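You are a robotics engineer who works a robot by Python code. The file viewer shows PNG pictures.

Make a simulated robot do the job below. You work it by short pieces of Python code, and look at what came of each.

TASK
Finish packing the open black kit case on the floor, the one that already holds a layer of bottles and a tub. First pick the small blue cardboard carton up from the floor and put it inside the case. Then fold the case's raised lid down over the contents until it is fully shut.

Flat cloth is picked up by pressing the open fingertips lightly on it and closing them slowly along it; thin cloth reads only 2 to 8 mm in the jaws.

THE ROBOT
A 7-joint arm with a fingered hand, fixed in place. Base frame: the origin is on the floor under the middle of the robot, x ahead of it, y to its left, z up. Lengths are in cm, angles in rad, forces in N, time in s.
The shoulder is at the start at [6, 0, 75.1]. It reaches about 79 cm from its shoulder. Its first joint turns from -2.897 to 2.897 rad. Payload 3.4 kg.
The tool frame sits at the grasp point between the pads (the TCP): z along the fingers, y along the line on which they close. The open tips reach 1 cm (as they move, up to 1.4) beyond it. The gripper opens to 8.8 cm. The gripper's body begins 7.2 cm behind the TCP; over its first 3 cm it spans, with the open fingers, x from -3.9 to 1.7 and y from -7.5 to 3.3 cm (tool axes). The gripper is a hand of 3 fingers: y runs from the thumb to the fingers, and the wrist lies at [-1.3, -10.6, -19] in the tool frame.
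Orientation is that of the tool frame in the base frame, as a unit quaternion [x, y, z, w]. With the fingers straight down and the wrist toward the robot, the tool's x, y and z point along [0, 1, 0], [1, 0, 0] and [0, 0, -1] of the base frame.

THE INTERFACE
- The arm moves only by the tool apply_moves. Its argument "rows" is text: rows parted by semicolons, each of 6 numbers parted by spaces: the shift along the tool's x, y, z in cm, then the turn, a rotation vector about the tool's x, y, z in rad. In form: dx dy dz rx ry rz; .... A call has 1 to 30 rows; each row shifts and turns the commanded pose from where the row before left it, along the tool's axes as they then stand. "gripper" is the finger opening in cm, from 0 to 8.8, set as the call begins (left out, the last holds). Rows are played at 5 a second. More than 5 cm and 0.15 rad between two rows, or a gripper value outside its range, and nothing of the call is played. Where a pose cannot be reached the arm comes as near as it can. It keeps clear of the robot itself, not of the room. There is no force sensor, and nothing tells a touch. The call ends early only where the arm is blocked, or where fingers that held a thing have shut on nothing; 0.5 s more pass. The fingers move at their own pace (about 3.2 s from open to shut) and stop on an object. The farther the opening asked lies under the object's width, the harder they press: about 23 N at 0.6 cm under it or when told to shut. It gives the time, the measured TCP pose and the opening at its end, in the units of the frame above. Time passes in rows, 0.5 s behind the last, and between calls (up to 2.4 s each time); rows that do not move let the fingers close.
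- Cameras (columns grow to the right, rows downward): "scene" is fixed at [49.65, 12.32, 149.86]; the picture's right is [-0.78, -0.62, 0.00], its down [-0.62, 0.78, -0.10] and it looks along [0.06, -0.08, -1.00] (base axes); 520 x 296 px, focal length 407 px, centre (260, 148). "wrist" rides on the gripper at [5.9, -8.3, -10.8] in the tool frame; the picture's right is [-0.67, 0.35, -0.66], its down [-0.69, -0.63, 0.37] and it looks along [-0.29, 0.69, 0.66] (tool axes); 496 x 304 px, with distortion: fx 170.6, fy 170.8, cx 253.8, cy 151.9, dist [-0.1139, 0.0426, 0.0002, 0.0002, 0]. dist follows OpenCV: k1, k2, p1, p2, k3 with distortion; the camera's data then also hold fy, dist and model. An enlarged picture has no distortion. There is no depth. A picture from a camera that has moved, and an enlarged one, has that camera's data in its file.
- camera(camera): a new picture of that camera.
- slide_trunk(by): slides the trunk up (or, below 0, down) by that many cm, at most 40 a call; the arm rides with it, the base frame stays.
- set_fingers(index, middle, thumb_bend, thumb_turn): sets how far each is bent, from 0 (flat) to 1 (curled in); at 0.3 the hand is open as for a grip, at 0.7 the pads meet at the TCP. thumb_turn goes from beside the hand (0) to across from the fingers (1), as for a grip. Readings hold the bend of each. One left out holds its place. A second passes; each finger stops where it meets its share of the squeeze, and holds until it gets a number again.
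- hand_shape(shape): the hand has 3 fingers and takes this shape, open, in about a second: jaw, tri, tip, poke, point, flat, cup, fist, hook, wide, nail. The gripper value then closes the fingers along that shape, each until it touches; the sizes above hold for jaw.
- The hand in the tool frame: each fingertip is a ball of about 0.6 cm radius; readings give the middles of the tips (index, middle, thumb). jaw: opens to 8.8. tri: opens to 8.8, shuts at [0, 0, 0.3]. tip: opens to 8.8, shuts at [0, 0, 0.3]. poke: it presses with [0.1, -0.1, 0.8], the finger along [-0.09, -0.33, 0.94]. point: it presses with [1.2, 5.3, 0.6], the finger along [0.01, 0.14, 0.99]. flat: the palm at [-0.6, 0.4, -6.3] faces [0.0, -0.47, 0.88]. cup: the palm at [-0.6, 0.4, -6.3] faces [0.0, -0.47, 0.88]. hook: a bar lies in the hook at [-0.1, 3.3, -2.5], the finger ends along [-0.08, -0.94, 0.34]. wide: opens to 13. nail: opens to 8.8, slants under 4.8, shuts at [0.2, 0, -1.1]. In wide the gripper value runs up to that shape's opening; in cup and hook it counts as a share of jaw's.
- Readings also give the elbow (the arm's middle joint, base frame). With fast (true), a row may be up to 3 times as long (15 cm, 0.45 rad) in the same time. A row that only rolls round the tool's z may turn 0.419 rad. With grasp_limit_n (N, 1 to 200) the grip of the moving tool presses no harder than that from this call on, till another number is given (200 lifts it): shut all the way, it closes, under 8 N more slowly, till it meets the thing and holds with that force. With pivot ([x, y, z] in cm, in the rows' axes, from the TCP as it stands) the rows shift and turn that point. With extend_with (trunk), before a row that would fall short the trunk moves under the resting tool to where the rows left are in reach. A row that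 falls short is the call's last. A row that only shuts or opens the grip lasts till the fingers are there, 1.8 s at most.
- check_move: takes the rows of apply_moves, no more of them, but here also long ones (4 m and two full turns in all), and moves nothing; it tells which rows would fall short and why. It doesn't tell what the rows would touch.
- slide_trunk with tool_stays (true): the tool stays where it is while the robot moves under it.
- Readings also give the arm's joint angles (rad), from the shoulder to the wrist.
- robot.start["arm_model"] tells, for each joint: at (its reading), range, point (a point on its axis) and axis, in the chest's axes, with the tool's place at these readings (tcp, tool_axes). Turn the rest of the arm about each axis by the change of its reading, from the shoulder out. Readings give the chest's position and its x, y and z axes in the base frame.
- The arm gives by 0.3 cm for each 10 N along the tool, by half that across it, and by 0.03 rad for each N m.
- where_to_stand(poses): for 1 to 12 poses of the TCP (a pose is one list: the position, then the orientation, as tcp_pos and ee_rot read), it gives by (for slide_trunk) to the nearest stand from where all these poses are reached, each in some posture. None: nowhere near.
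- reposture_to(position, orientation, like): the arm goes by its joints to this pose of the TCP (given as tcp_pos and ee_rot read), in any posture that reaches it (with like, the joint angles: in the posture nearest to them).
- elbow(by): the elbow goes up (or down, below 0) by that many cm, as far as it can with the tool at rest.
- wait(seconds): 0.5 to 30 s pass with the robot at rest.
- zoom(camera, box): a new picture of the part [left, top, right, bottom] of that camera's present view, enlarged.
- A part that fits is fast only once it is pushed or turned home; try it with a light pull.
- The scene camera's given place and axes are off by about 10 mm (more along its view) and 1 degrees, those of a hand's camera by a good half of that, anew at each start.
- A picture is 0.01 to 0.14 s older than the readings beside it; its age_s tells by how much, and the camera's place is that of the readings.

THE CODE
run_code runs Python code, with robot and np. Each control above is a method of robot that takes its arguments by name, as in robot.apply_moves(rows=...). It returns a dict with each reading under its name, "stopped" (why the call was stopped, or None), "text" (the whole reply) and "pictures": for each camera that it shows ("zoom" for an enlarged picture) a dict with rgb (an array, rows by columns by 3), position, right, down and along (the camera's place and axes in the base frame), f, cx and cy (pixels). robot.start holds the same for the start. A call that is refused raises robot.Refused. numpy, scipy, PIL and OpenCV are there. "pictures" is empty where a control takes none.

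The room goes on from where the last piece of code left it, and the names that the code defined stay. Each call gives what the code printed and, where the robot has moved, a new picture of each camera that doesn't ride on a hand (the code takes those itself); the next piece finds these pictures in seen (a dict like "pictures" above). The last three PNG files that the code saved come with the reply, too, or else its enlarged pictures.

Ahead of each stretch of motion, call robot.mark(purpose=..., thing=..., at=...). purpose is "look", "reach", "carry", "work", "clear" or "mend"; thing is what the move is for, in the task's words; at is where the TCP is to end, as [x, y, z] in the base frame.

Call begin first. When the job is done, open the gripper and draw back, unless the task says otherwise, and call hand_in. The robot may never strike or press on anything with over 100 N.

Request:
begin()

```text
The code runs in /workdir/runs/start0.
clock: 0.0
tcp_pos: [36.6, -16.78, 94.18]
ee_rot: [0.707, 0.707, 0.001, 0.0]
width: 8.79
shape: jaw
bend: [0.3, 0.3, 0.3, 0.97]
fingertips: [[0.5, 4.86, 0.23], [-0.91, 4.99, 0.22], [0.01, -5.02, 0.16]]
joint angles: [0.508, -0.208, -0.176, 1.499, 0.367, 1.34, -0.681]
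elbow: [3.82, 0.47, 101.11]
trunk travel left (down, up): [-22.4, 36.6]
chest position: [0.03, -0.01, 75.1]
chest axes: [[1.0, -0.0002, 0.0007], [0.0002, 1.0, -0.0003], [-0.0007, 0.0003, 1.0]]
at 0 s; pictures: scene
```

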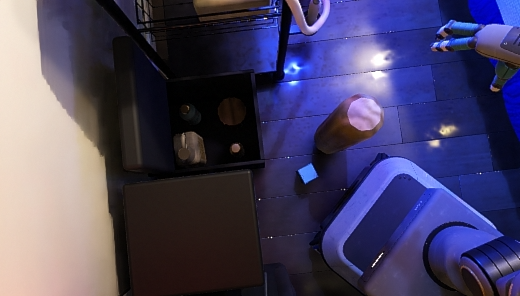

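```python
import json
from PIL import Image
s=robot.start
for k,v in s.items():
    if k!='pictures': print(k, v)
p=s['pictures']
for k in p: print(k,{a:b for a,b in p[k].items() if a!='rgb'})
def save(rgb,name,scale=1,gamma=1.0):
    a=np.asarray(rgb).astype(float)/255
    a=(a**gamma*255).astype(np.uint8)
    im=Image.fromarray(a)
    if scale!=1: im=im.resize((int(im.width*scale),int(im.height*scale)),Image.LANCZOS)
    im.save(name)
save(p['scene']['rgb'],'s0.png',3,0.6)
r=robot.zoom(camera='scene',box=[100,20,290,200])
z1=r['pictures']['zoom']; print({a:b for a,b in z1.items() if a!='rgb'}, z1['rgb'].shape)
save(z1['rgb'],'z1.png',2,0.5)
r=robot.camera(camera='wrist')
w=r['pictures']['wrist']; print({a:b for a,b in w.items() if a!='rgb'})
save(w['rgb'],'w0.png',2,0.6)
```

```text
stopped None
text clock: 0.0
tcp_pos: [36.6, -16.78, 94.18]
ee_rot: [0.707, 0.707, 0.001, 0.0]
width: 8.79
shape: jaw
bend: [0.3, 0.3, 0.3, 0.97]
fingertips: [[0.5, 4.86, 0.23], [-0.91, 4.99, 0.22], [0.01, -5.02, 0.16]]
joint angles: [0.508, -0.208, -0.176, 1.499, 0.367, 1.34, -0.681]
elbow: [3.82, 0.47, 101.11]
trunk travel left (down, up): [-22.4, 36.6]
chest position: [0.03, -0.01, 75.1]
chest axes: [[1.0, -0.0002, 0.0007], [0.0002, 1.0, -0.0003], [-0.0007, 0.0003, 1.0]]
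clock 0.0
tcp_pos [36.6, -16.78, 94.18]
ee_rot [0.707, 0.707, 0.001, 0.0]
width 8.79
shape jaw
bend [0.3, 0.3, 0.3, 0.97]
fingertips [[0.5, 4.86, 0.23], [-0.91, 4.99, 0.22], [0.01, -5.02, 0.16]]
joint angles [0.508, -0.208, -0.176, 1.499, 0.367, 1.34, -0.681]
elbow [3.82, 0.47, 101.11]
trunk travel left (down, up) [-22.4, 36.6]
chest position [0.03, -0.01, 75.1]
chest axes [[1.0, -0.0002, 0.0007], [0.0002, 1.0, -0.0003], [-0.0007, 0.0003, 1.0]]
arm_model {'at': [0.50859, -0.20839, -0.17628, 1.49906, 0.36722, 1.34094, -0.68103], 'range': [[-2.86234, 2.86234], [-1.46608, 2.05949], [-2.56563, 2.56563], [0.03491, 2.56563], [-2.86234, 2.86234], [-2.00713, 2.00713], [-3.00197, 3.00197]], 'point': [[6.04, -0.02, -15.32], [6.05, -0.02, 0.03], [4.64, 0.76, 7.68], [3.95, 0.46, 26.21], [10.52, -5.14, 32.21], [26.17, -18.1, 37.97], [30.38, -18.1, 32.37]], 'axis': [[-0.0007, 0.0003, -1.0], [0.4869, 0.8735, 0.0], [-0.1801, 0.1004, 0.9785], [0.6292, 0.7764, 0.0361], [0.7412, -0.6134, 0.2726], [0.5033, 0.7766, 0.3789], [0.6013, 0.0001, -0.799]], 'slides': [False, False, False, False, False, False, False], 'tcp': [36.75, -16.83, 18.98], 'tool_axes': [[0.0003, 1.0, 0.0004], [1.0, -0.0003, -0.0006], [-0.0006, 0.0004, -1.0]]}
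scene {'position': array([ 49.65,  12.32, 149.86]), 'right': array([-0.7825, -0.6226,  0.    ]), 'down': array([-0.6195,  0.7787, -0.0988]), 'along': array([ 0.0615, -0.0773, -0.9951]), 'f': 406.6, 'cx': 260.0, 'cy': 148.0, 'age_s': 0.021}
wrist {'position': array([ 28.36, -10.82, 104.83]), 'right': array([ 0.3478, -0.6694,  0.6565]), 'down': array([-0.6298, -0.6855, -0.3652]), 'along': array([ 0.6946, -0.2864, -0.66  ]), 'f': 170.6, 'cx': 253.8, 'cy': 151.9, 'fy': 170.8, 'dist': array([-0.1139,  0.0426,  0.0002,  0.0002,  0.    ]), 'model': 'radial', 'age_s': 0.022}
{'position': array([ 49.65,  12.32, 149.86]), 'right': array([-0.7825, -0.6226,  0.    ]), 'down': array([-0.6195,  0.7787, -0.0988]), 'along': array([ 0.0615, -0.0773, -0.9951]), 'f': 668.7, 'cx': 366.9, 'cy': 210.5, 'age_s': 0.021} (296, 520, 3)
{'position': array([ 28.36, -10.82, 104.83]), 'right': array([ 0.3478, -0.6694,  0.6565]), 'down': array([-0.6298, -0.6855, -0.3652]), 'along': array([ 0.6946, -0.2864, -0.66  ]), 'f': 170.6, 'cx': 253.8, 'cy': 151.9, 'fy': 170.8, 'dist': array([-0.1139,  0.0426,  0.0002,  0.0002,  0.    ]), 'model': 'radial', 'age_s': 0.022}
at 0 s; pictures: s0.png, z1.png, w0.png
```

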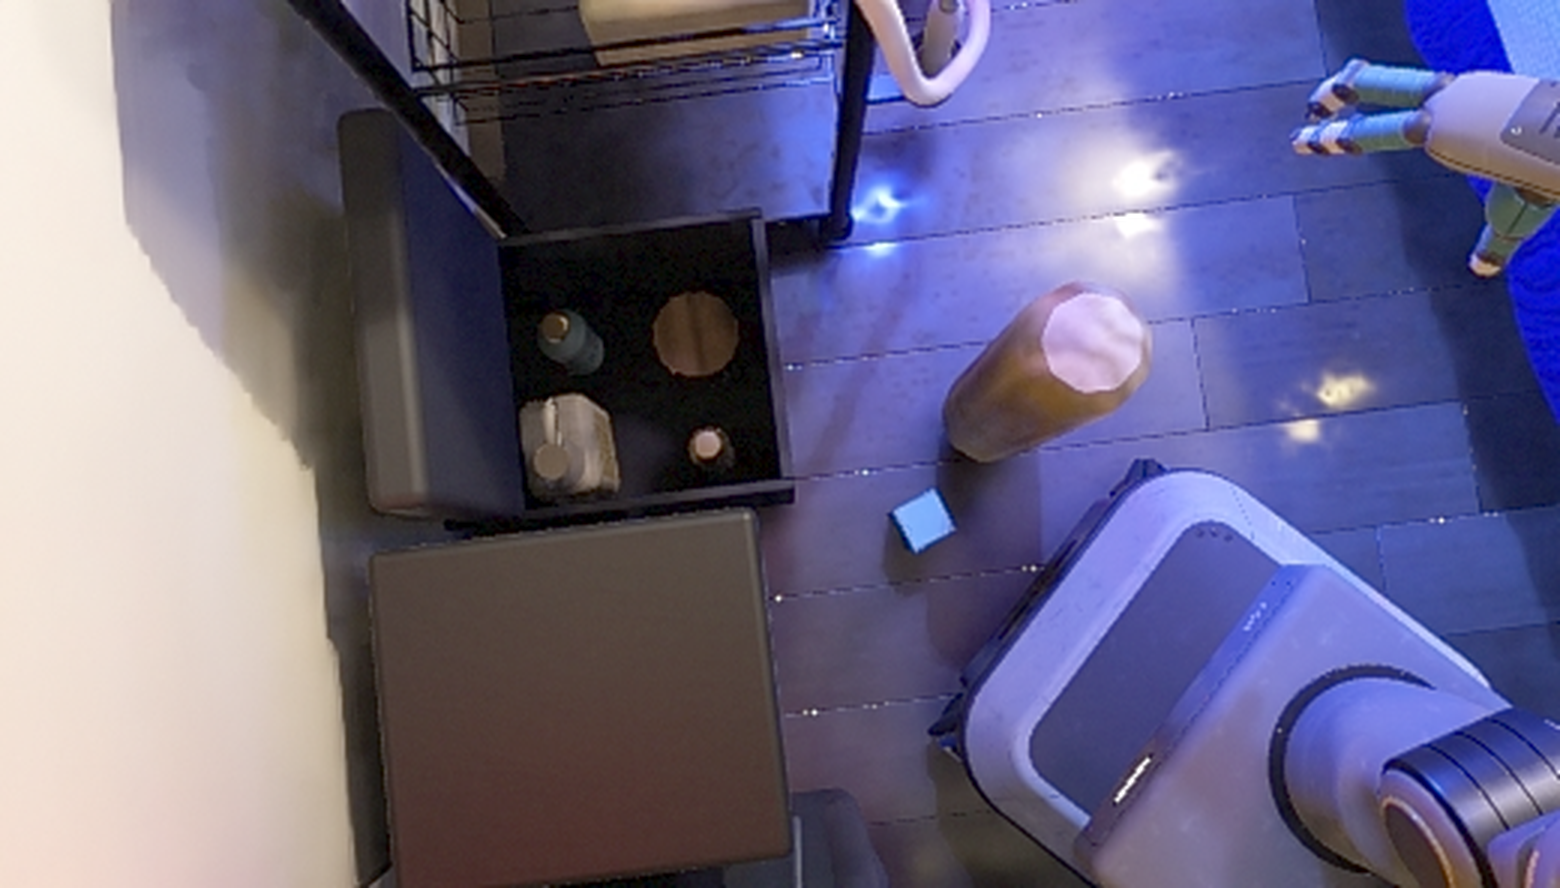

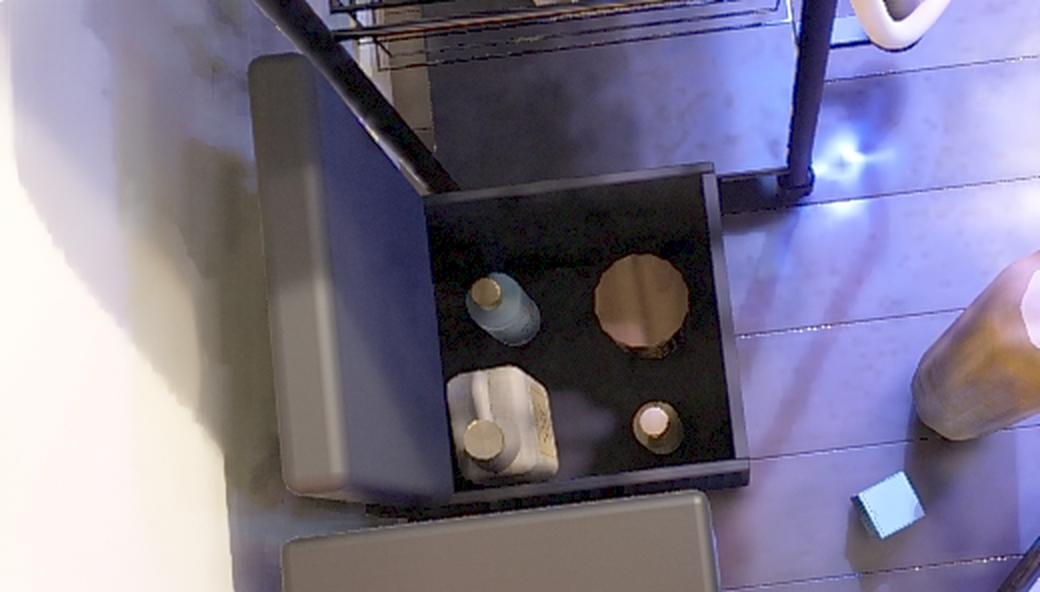

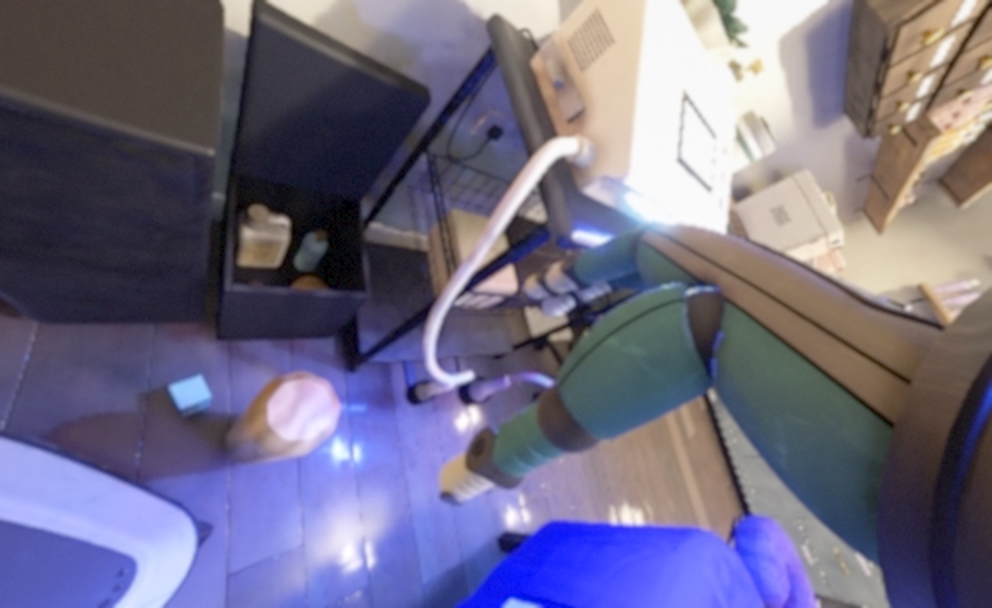

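```python
def zoom(cam,box,name,scale=2,gamma=0.55):
    z=robot.zoom(camera=cam,box=box)['pictures']['zoom']
    save(z['rgb'],name,scale,gamma); z['scale']=scale
    print(name,z['rgb'].shape,{a:b for a,b in z.items() if a in('f','cx','cy','position')})
    return z
wa=zoom('wrist',[70,0,240,180],'wa.png',2.5)
wb=zoom('wrist',[70,170,190,240],'wb.png',2.5,0.8)
sb=zoom('scene',[270,145,350,200],'sb.png',2.5,0.8)
```

```text
wa.png (305, 496, 3) {'position': array([ 28.36, -10.82, 104.83]), 'f': 267.6, 'cx': 414.8, 'cy': 257.6}
wb.png (305, 496, 3) {'position': array([ 28.36, -10.82, 104.83]), 'f': 631.0, 'cx': 735.8, 'cy': -56.8}
sb.png (296, 520, 3) {'position': array([ 49.65,  12.32, 149.86]), 'f': 2188.4, 'cx': -9.1, 'cy': 16.1}
at 0 s; pictures: wa.png, wb.png, sb.png
```

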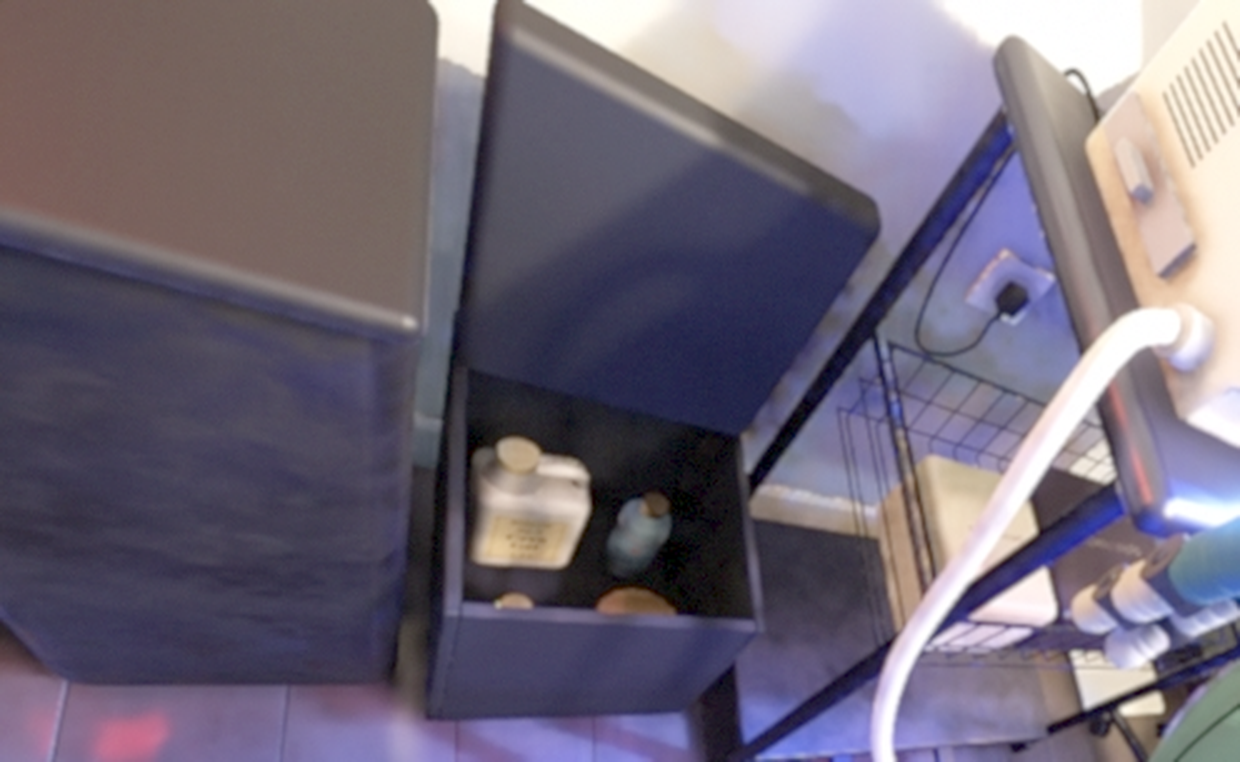

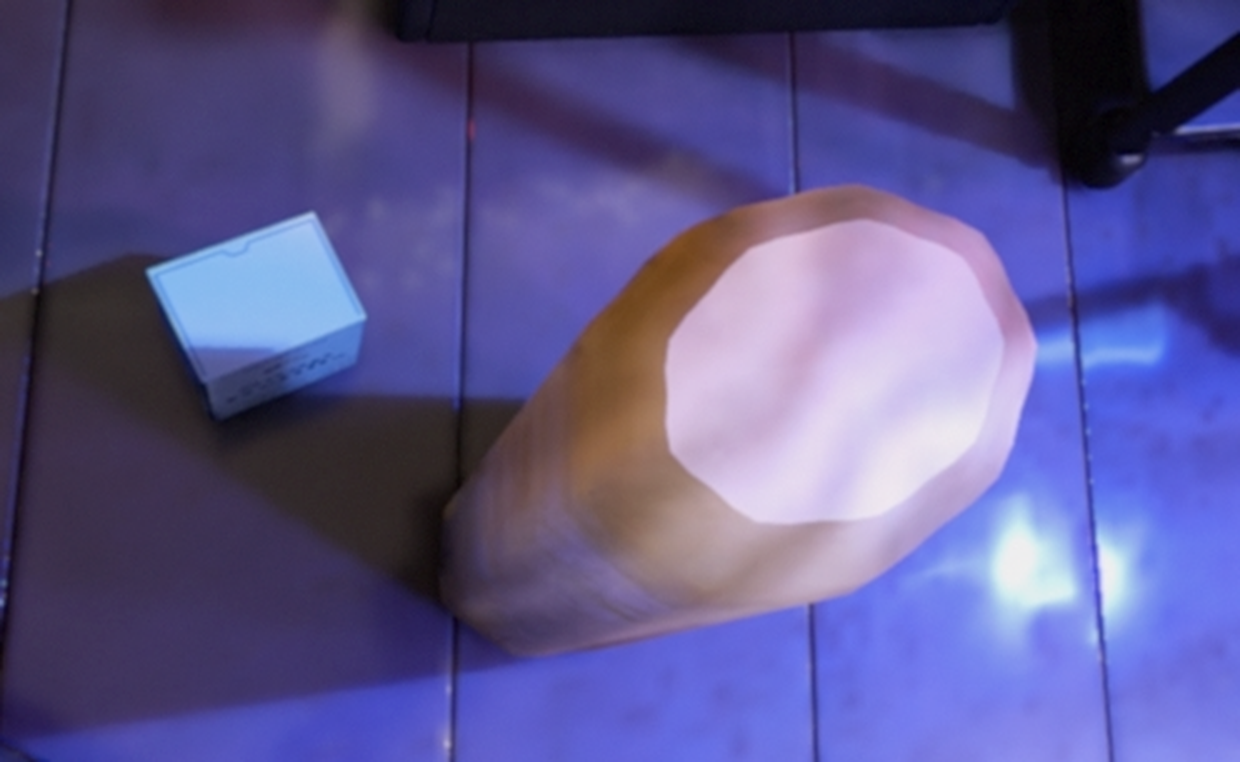

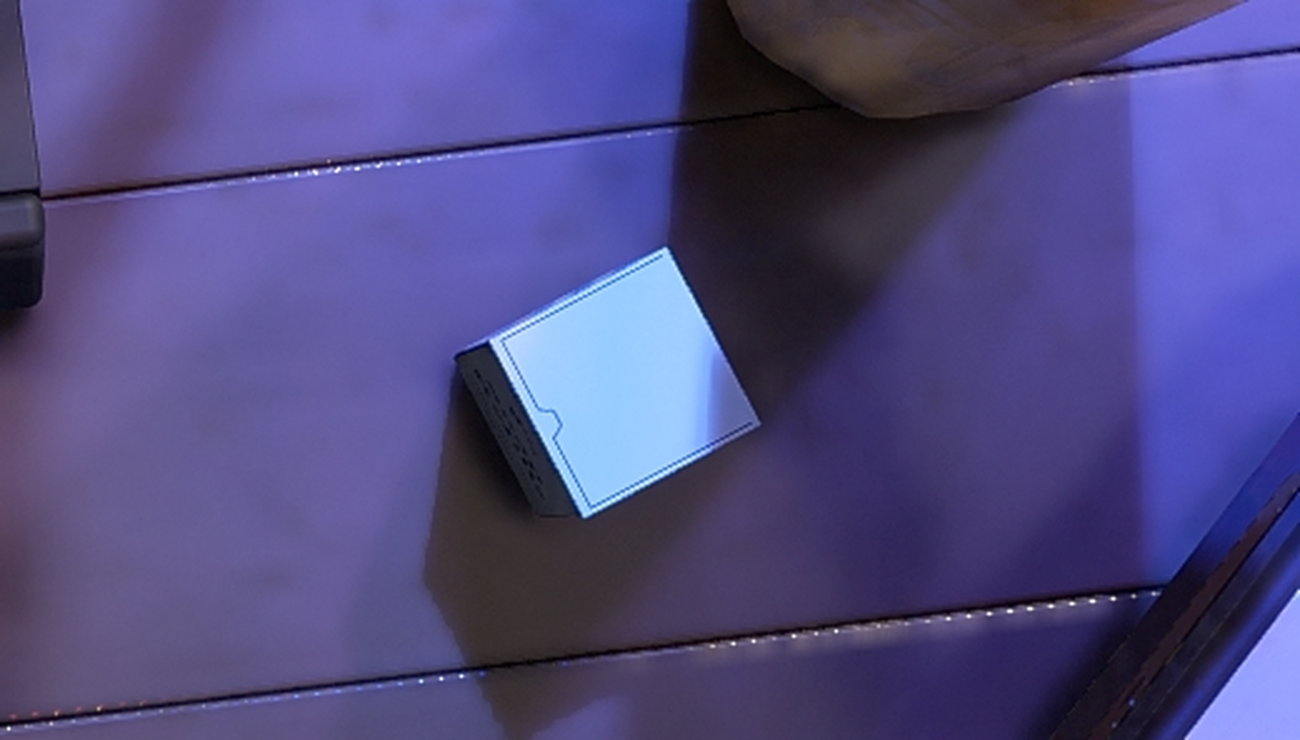

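```python
z1['scale']=2
S0=dict(robot.start['pictures']['scene']); S0['scale']=3
def ray(z,u,v):
    s=z.get('scale',1)
    u=(u+0.5)/s-0.5; v=(v+0.5)/s-0.5
    x=(u-z['cx'])/z['f']; y=(v-z['cy'])/z.get('fy',z['f'])
    if 'dist' in z and z['dist'] is not None:
        import cv2
        K=np.array([[z['f'],0,z['cx']],[0,z['fy'],z['cy']],[0,0,1]])
        x,y=cv2.undistortPoints(np.array([[[u,v]]],float),K,np.array(z['dist']))[0,0]
    d=np.array(z['along'])+x*np.array(z['right'])+y*np.array(z['down'])
    return np.array(z['position'],float),d/np.linalg.norm(d)
def tri(*obs):
    A=np.zeros((3,3));b=np.zeros(3);R=[ray(*o) for o in obs]
    for o,d in R:
        M=np.eye(3)-np.outer(d,d);A+=M;b+=M@o
    p=np.linalg.solve(A,b)
    e=[np.linalg.norm(np.cross(p-o,d)) for o,d in R]
    return p.round(1),np.round(e,2)
def onz(z,u,v,h=0):
    o,d=ray(z,u,v); return (o+d*(h-o[2])/d[2]).round(1)
def proj(z,p):
    q=np.array(p,float)-z['position']; x=q@z['right']/(q@z['along']); y=q@z['down']/(q@z['along'])
    if 'dist' in z and z['dist'] is not None:
        k1,k2,p1,p2,k3=z['dist']; r2=x*x+y*y; c=1+k1*r2+k2*r2*r2
        x,y=x*c+2*p1*x*y+p2*(r2+2*x*x),y*c+p1*(r2+2*y*y)+2*p2*x*y
    s=z.get('scale',1)
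    return np.array([(z['cx']+z['f']*x+.5)*s-.5,(z['cy']+z.get('fy',z['f'])*y+.5)*s-.5])
print('carton')
for a,b in [((490,341),(314,212)),((667,247),(367,317)),((761,424),(203,384)),((585,518),(146,270))]:
    print(tri((sb,*a),(wb,*b)))
print('floor', onz(sb,455,357),onz(sb,540,517),onz(wb,217,419),onz(wb,357,362))
print('vase top',tri((S0,1095,342),(wb,835,371)), onz(S0,995,415),onz(wb,530,570))
print('case')
for n,a,b in [('front-left rim',(748,462),(443,612)),('front-right rim',(712,163),(762,630)),('back-right rim',(425,197),(742,433)),('back-left',(452,500),(455,367)),
  ('lid top left inner',(345,492),(510,30)),('lid top right inner',(305,58),(870,235)),('lid top right outer',(250,62),(876,205)),
  ('jug cap',(484,440),(518,453)),('blue cap',(486,292),(655,504)),('cab corner',(700,495),(412,325))]:
    print(n,tri((z1,*a),(wa,*b)))
print(onz(wa,428,717),onz(wa,690,710),onz(wa,390,683))
sc=zoom('scene',[150,60,280,185],'sc.png',2.5,0.45)
sd=zoom('scene',[100,25,200,105],'sd.png',2.5,0.5)
se=zoom('scene',[100,110,200,190],'se.png',2.5,0.5)
```

```text
carton
(array([42.7,  1.1, 20.1]), array([1.31, 1.31]))
(array([40.8, -3.2, 20.5]), array([1.35, 1.35]))
(array([36.5, -1.3, 20.9]), array([1.32, 1.32]))
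(array([38.4,  3. , 20.9]), array([1.29, 1.29]))
floor [43.3 -0.6  0. ] [38.8  1.3  0. ] [36.4  0.6  0. ] [40.9 -1.5  0. ]
vase top (array([ 40.4, -15.4,  55.5]), array([1.51, 1.51])) [ 40.5 -18.7   0. ] [ 37.7 -13.8   0. ]
case
front-left rim (array([52.3,  6.7, 38.1]), array([1.68, 1.68]))
front-right rim (array([ 71.6, -11.7,  35.8]), array([1.5, 1.5]))
back-right rim (array([88.3,  6.2, 38.4]), array([1.37, 1.37]))
back-left (array([70. , 24.4, 37.7]), array([1.35, 1.35]))
lid top left inner (array([69.6, 24.3, 70.5]), array([0.64, 0.64]))
lid top right inner (array([89. ,  6.1, 68.9]), array([1.45, 1.45]))
lid top right outer (array([91.3,  8.2, 69.8]), array([1.04, 1.04]))
jug cap (array([73.1, 19.4, 27.7]), array([1.34, 1.34]))
blue cap (array([83.1,  8.7, 22.9]), array([1.45, 1.45]))
cab corner (array([52.7, 11.6, 66.5]), array([1.26, 1.26]))
[53.4  9.3  0. ] [ 74.1 -11.4   0. ] [54.  14.9  0. ]
sc.png (296, 520, 3) {'position': array([ 49.65,  12.32, 149.86]), 'f': 962.9, 'cx': 366.6, 'cy': 208.4}
sd.png (296, 520, 3) {'position': array([ 49.65,  12.32, 149.86]), 'f': 1504.5, 'cx': 667.0, 'cy': 455.1}
se.png (296, 520, 3) {'position': array([ 49.65,  12.32, 149.86]), 'f': 1504.5, 'cx': 667.0, 'cy': 140.6}
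at 0 s; pictures: sc.png, sd.png, se.png
```

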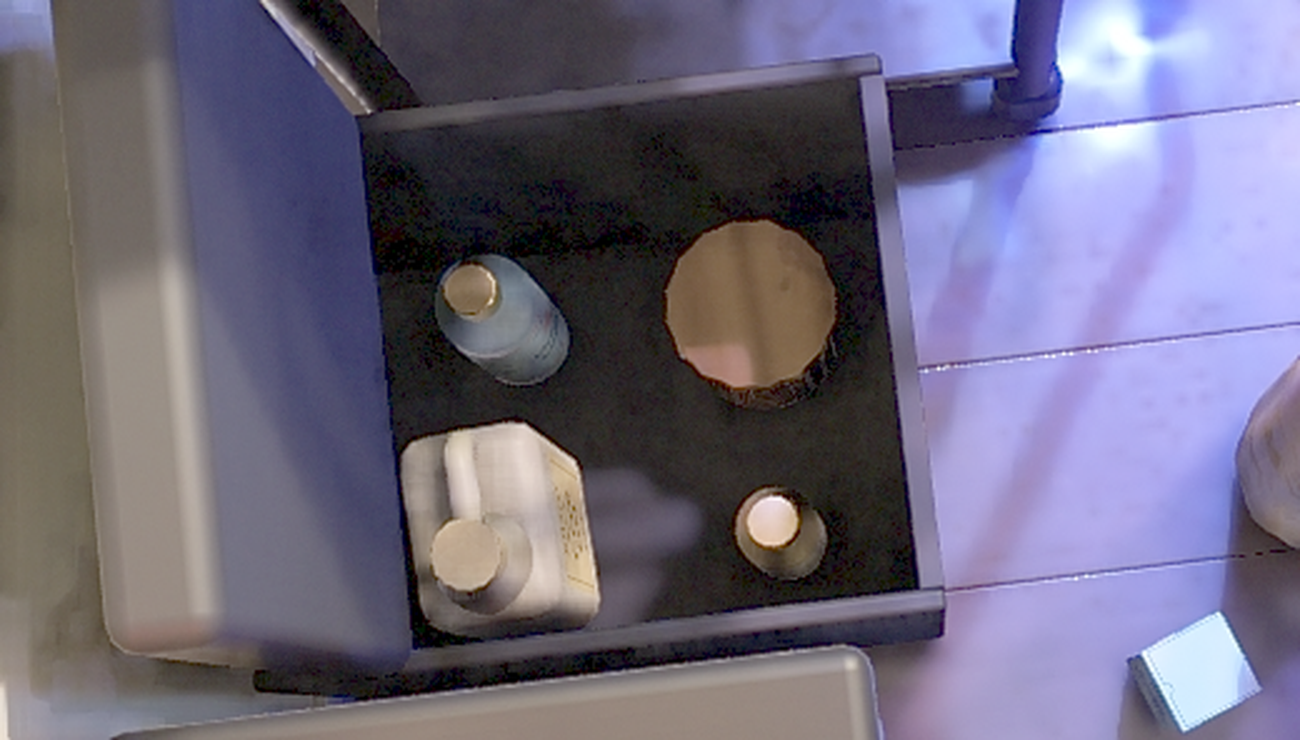

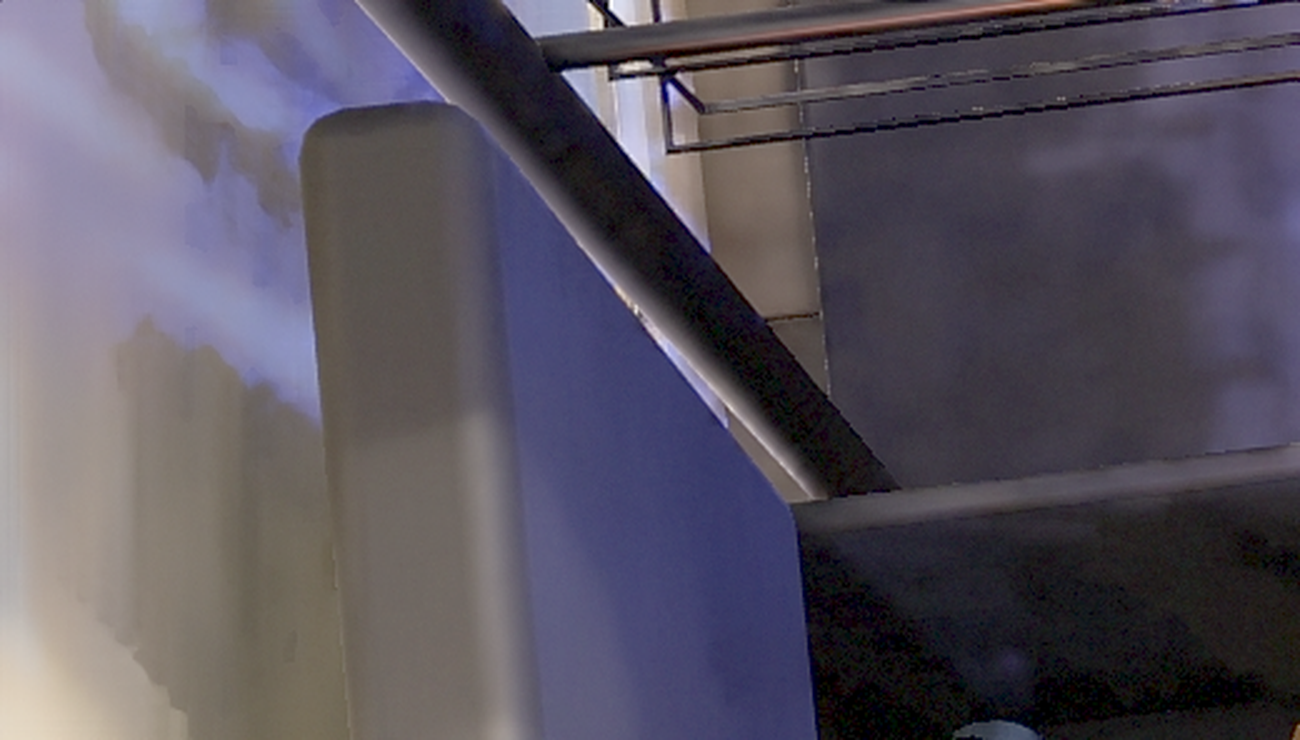

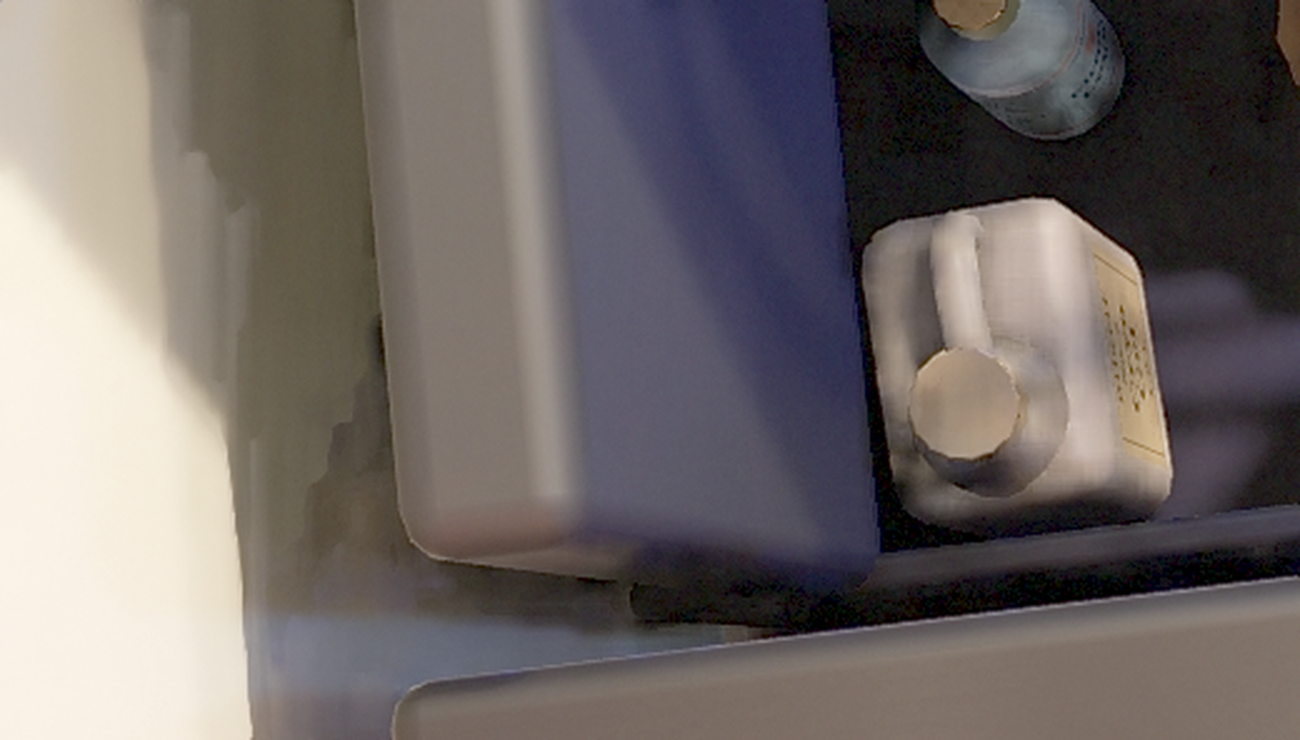

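```python
sh=zoom('scene',[420,10,520,100],'sh.png',2.5,0.8)
wh=zoom('wrist',[200,110,330,260],'wh.png',2.5,0.8)
wf=zoom('wrist',[0,140,250,304],'wf.png',2.5,0.7)
from scipy.spatial.transform import Rotation as Rot
def tips(r):
    R=Rot.from_quat(r['ee_rot']).as_matrix()
    return [np.array(r['tcp_pos'])+R@np.array(t) for t in r['fingertips']]
for t in tips(robot.start): print(t,proj(sh,t),proj(wh,t))
```

```text
sh.png (296, 520, 3) {'position': array([ 49.65,  12.32, 149.86]), 'f': 1337.3, 'cx': -335.1, 'cy': 453.9}
wh.png (305, 496, 3) {'position': array([ 28.36, -10.82, 104.83]), 'f': 330.7, 'cx': 224.4, 'cy': 83.3}
wf.png (305, 496, 3) {'position': array([ 28.36, -10.82, 104.83]), 'f': 295.1, 'cx': 477.9, 'cy': 21.7}
[ 41.46031996 -16.27968004  93.95758178] [574.95752834 454.79215555] [611.49045351 184.09573569]
[ 41.59030709 -17.68969291  93.9657713 ] [617.45456848 387.44617172] [655.0231452 224.5331441]
[ 31.58023132 -16.76976868  94.01291405] [1064.27452032  785.30431904] [412.61907937 656.76051235]
at 0 s; pictures: sh.png, wh.png, wf.png
```

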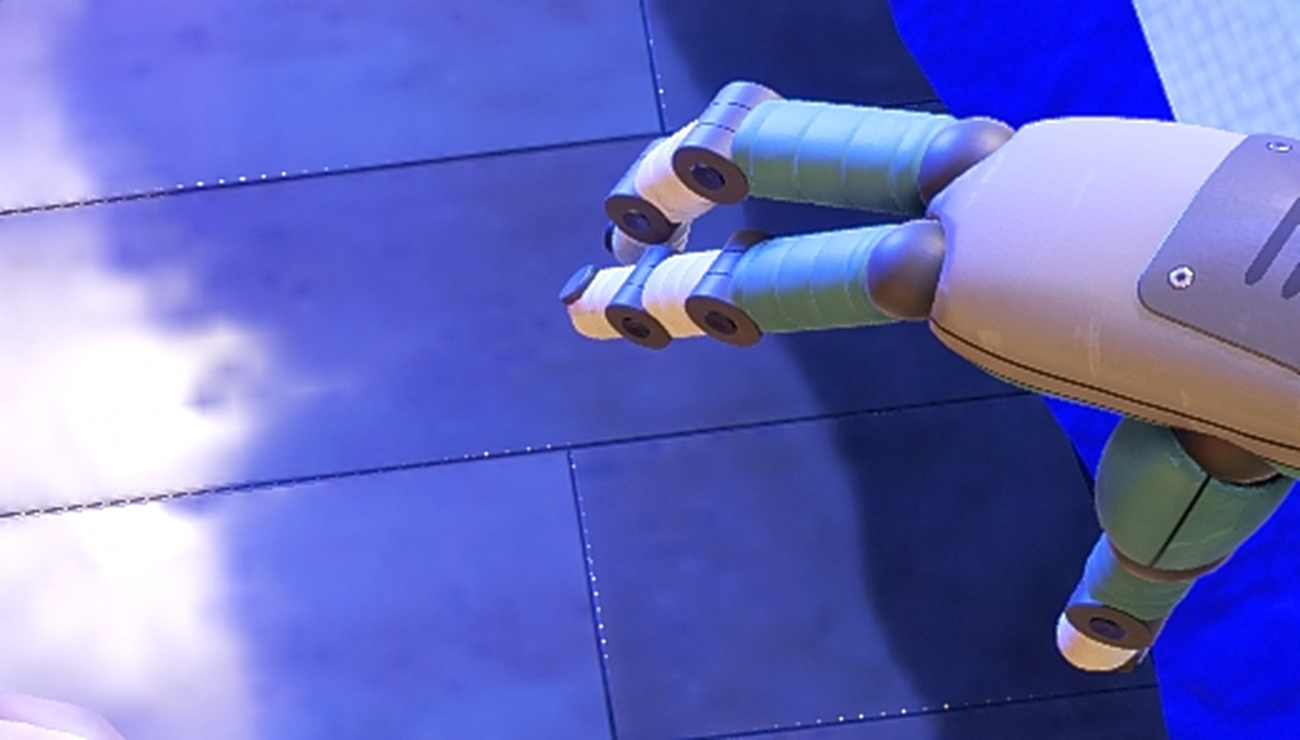

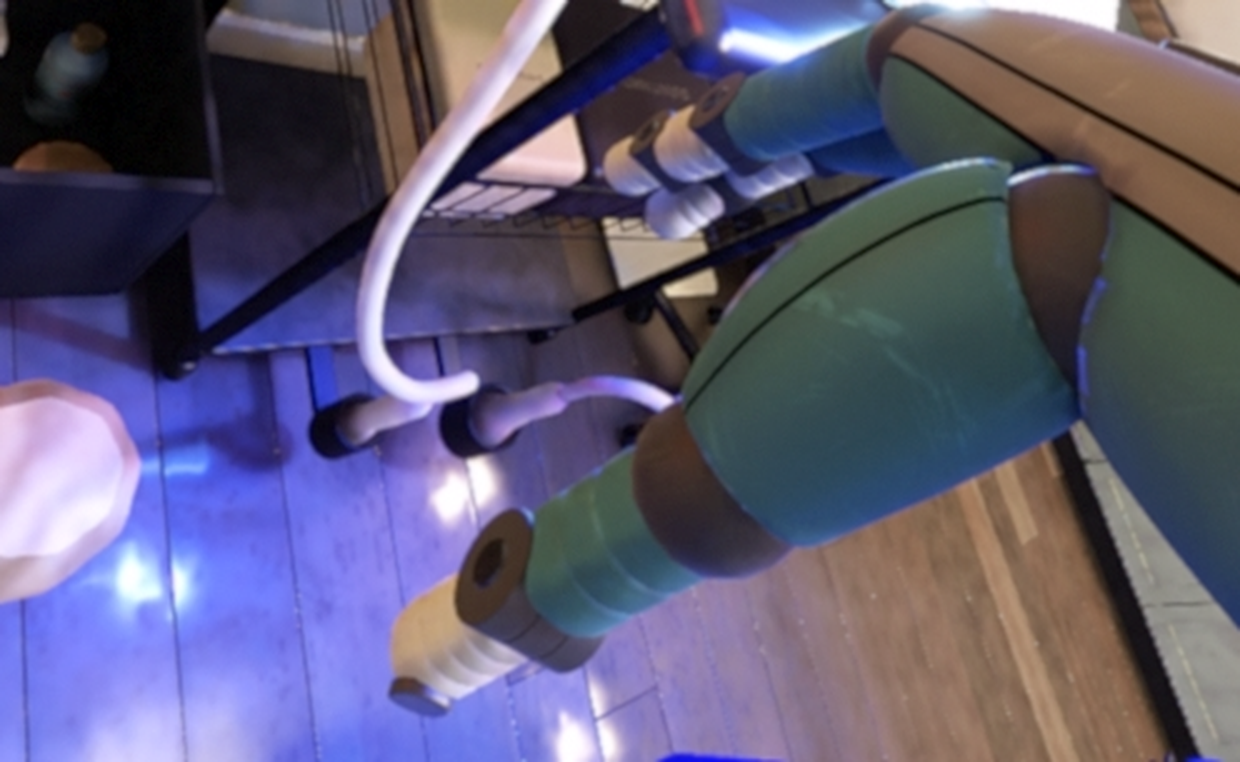

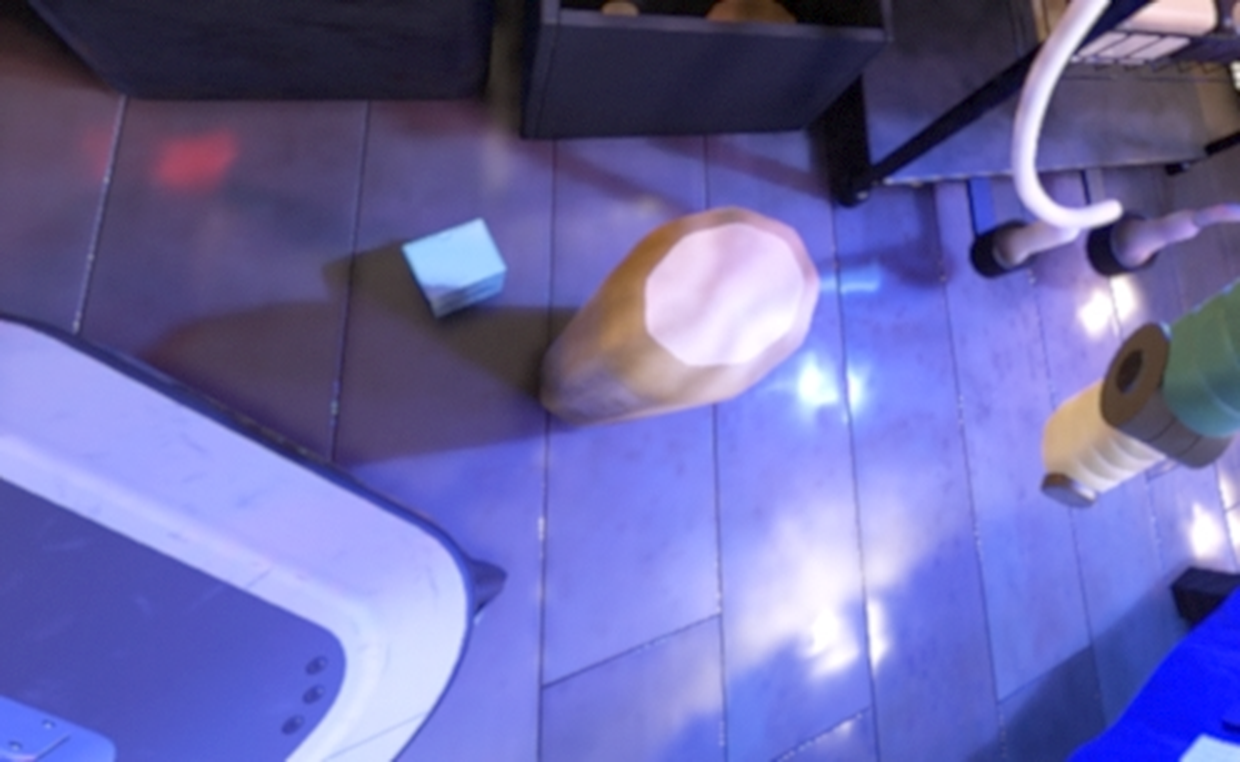

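```python
from scipy.optimize import least_squares
SCPOS=np.array([49.65,12.32,149.86])
def is_scene(z): return np.linalg.norm(np.array(z['position'])-SCPOS)<0.1
CAL=np.zeros(12)
def cor(z,cal=None):
    if cal is None: cal=CAL
    c=cal[:6] if is_scene(z) else cal[6:12]
    M=np.array([z['right'],z['down'],z['along']]).T
    M2=M@Rot.from_rotvec(c[3:]).as_matrix()
    o={k:v for k,v in z.items()}
    o['position']=np.array(z['position'])+M@c[:3]; o['right'],o['down'],o['along']=M2.T
    return o
T0=tips(robot.start)
KNOWN=[(T0[0],sh,592,308,8),(T0[1],sh,637,240,8),(T0[2],sh,1098,638,8),(T0[0],wh,627,172,10),(T0[1],wh,668,215,10),(T0[2],wh,428,665,12)]
PTS={ # name: (obs, z or None)
'j1':([(S0,1193,320,2),(wf,720,615,2)],0),'j1b':([(S0,1207,428,2),(wf,543,686,2)],0),
'j2':([(sh,570,448,2),(wf,870,709,2)],0),'j3':([(sh,664,133,2),(wf,998,703,3)],0),
'c1':([(sb,490,341,2),(wb,314,212,2)],None),'c2':([(sb,667,247,2),(wb,367,317,2)],None),
'c3':([(sb,761,424,2),(wb,203,384,2)],None),'c4':([(sb,585,518,2),(wb,146,270,2)],None),
'vase':([(S0,1095,342,2),(wb,835,371,6)],None),
'FLi':([(sc,919,590,3),(wa,462,603,3)],None),'FRi':([(sc,860,78,3),(wa,752,619,3)],None),
'jug':([(se,965,403,3),(wa,518,452,3)],None),'blue':([(sc,470,288,3),(wa,656,502,3)],None),
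'cab':([(sc,853,657,6),(wa,410,323,4)],None),
}
def bundle():
    global CAL,P
    names=list(PTS)
    x0=list(CAL)
    for n in names: x0+=list(tri(*[(cor(o[0]),o[1],o[2]) for o in PTS[n][0]])[0])
    def res(x):
        cal=x[:12]; r=list(cal/np.array([1,1,1.5,.0175,.0175,.0175,.5,.5,.6,.01,.01,.01]))
        for p,z,u,v,s in KNOWN: r+=list((proj(cor(z,cal),p)-[u,v])/s)
        for i,n in enumerate(names):
            p=x[12+3*i:15+3*i]
            for z,u,v,s in PTS[n][0]: r+=list((proj(cor(z,cal),p)-[u,v])/s)
            if PTS[n][1] is not None: r.append((p[2]-PTS[n][1])/0.05)
        return np.array(r)
    o=least_squares(res,x0,x_scale='jac',loss='soft_l1')
    CAL=o.x[:12]; P={n:o.x[12+3*i:15+3*i] for i,n in enumerate(names)}
    print('cal',CAL.round(4),'cost',o.cost)
    for p,z,u,v,s in KNOWN: print('known',(proj(cor(z),p)-[u,v]).round(1))
    for n in names: print(n,P[n].round(2),[(proj(cor(z),P[n])-[u,v]).round(1).tolist() for z,u,v,s in PTS[n][0]])
bundle()
print('floor', onz(cor(sb),455,357),onz(cor(sb),540,517),onz(cor(wb),217,419),onz(cor(wb),357,362))
```

```text
cal [ 0.4563  1.4362  0.5302 -0.0108 -0.0097  0.0104 -0.1973  0.1021  0.4823
 -0.006  -0.0016 -0.    ] cost 5.697249233893896
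known [ 2.8 -0.3]
known [ 0.8 -1.3]
known [-1.9 -0.8]
known [-3.4  1.5]
known [0.  0.2]
known [-5.  -2.5]
j1 [ 27.3 -39.8   0. ] [[-0.6, -0.7], [-0.4, 0.4]]
j1b [ 17.78 -29.9   -0.  ] [[0.3, 1.4], [0.6, -0.1]]
j2 [ 26.61 -60.27  -0.  ] [[0.6, 0.9], [2.1, -1.2]]
j3 [ 31.93 -74.88   0.  ] [[-0.3, -0.4], [-2.1, 1.7]]
c1 [42.38  2.64 13.69] [[-0.2, -1.0], [-1.3, 0.1]]
c2 [40.35 -1.87 13.85] [[-0.1, -0.7], [-0.8, 0.0]]
c3 [35.82  0.15 13.43] [[0.0, 0.2], [0.2, -0.0]]
c4 [37.87  4.68 13.78] [[0.1, 0.3], [0.3, -0.0]]
vase [ 39.77 -14.6   53.28] [[-0.1, 1.7], [4.1, 0.5]]
FLi [53.59  8.37 34.03] [[-0.1, -0.5], [-0.7, -0.0]]
FRi [71.08 -9.4  34.75] [[-0.2, 0.9], [2.5, 0.4]]
jug [73.68 20.99 24.48] [[0.1, 0.6], [1.9, 0.1]]
blue [83.52  9.89 20.27] [[-0.0, 0.6], [1.4, 0.2]]
cab [52.51 12.99 64.82] [[0.4, 2.7], [1.3, -0.0]]
floor [42.2  2.5  0. ] [37.8  4.6  0. ] [36.1  0.3  0. ] [40.5 -1.8  0. ]
at 0 s; pictures: none, as the robot has not moved
```

```python
def ctri(*obs): return tri(*[(cor(o[0]),o[1],o[2]) for o in obs])
def cz(z,u,v,h=0): return onz(cor(z),u,v,h)
H=34.3
FL=cz(sc,919,590,H);FR=cz(sc,860,78,H);BR=cz(sc,362,134,H);BL=cz(sc,412,648,H)
print(FL,FR,BR,BL)
a=(BR-FR+BL-FL);a/=np.linalg.norm(a);b=(FL-FR);b/=np.linalg.norm(b);print(np.degrees(np.arctan2(a[1],a[0])),np.degrees(np.arctan2(b[1],b[0])))
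print('seam',cz(sh,0,517),cz(sh,1020,395))
wc=zoom('wrist',[105,80,195,155],'wc.png',2.5,0.45)
wl=zoom('wrist',[105,0,225,110],'wl.png',2.5,0.55)
wr=zoom('wrist',[170,0,380,215],'wr.png',2.5,0.7)
```

```text
[53.6  8.4 34.3] [71.2 -9.5 34.3] [88.7  7.5 34.3] [71.  25.5 34.3]
44.33573087094011 134.51582183951905
seam [ 45.1 -41.9   0. ] [ 12.  -74.7   0. ]
wc.png (305, 496, 3) {'position': array([ 28.36, -10.82, 104.83]), 'f': 643.7, 'cx': 663.5, 'cy': 292.6}
wl.png (305, 496, 3) {'position': array([ 28.36, -10.82, 104.83]), 'f': 426.7, 'cx': 485.8, 'cy': 410.8}
wr.png (305, 496, 3) {'position': array([ 28.36, -10.82, 104.83]), 'f': 225.1, 'cx': 217.9, 'cy': 216.5}
at 0 s; pictures: wc.png, wl.png, wr.png
```

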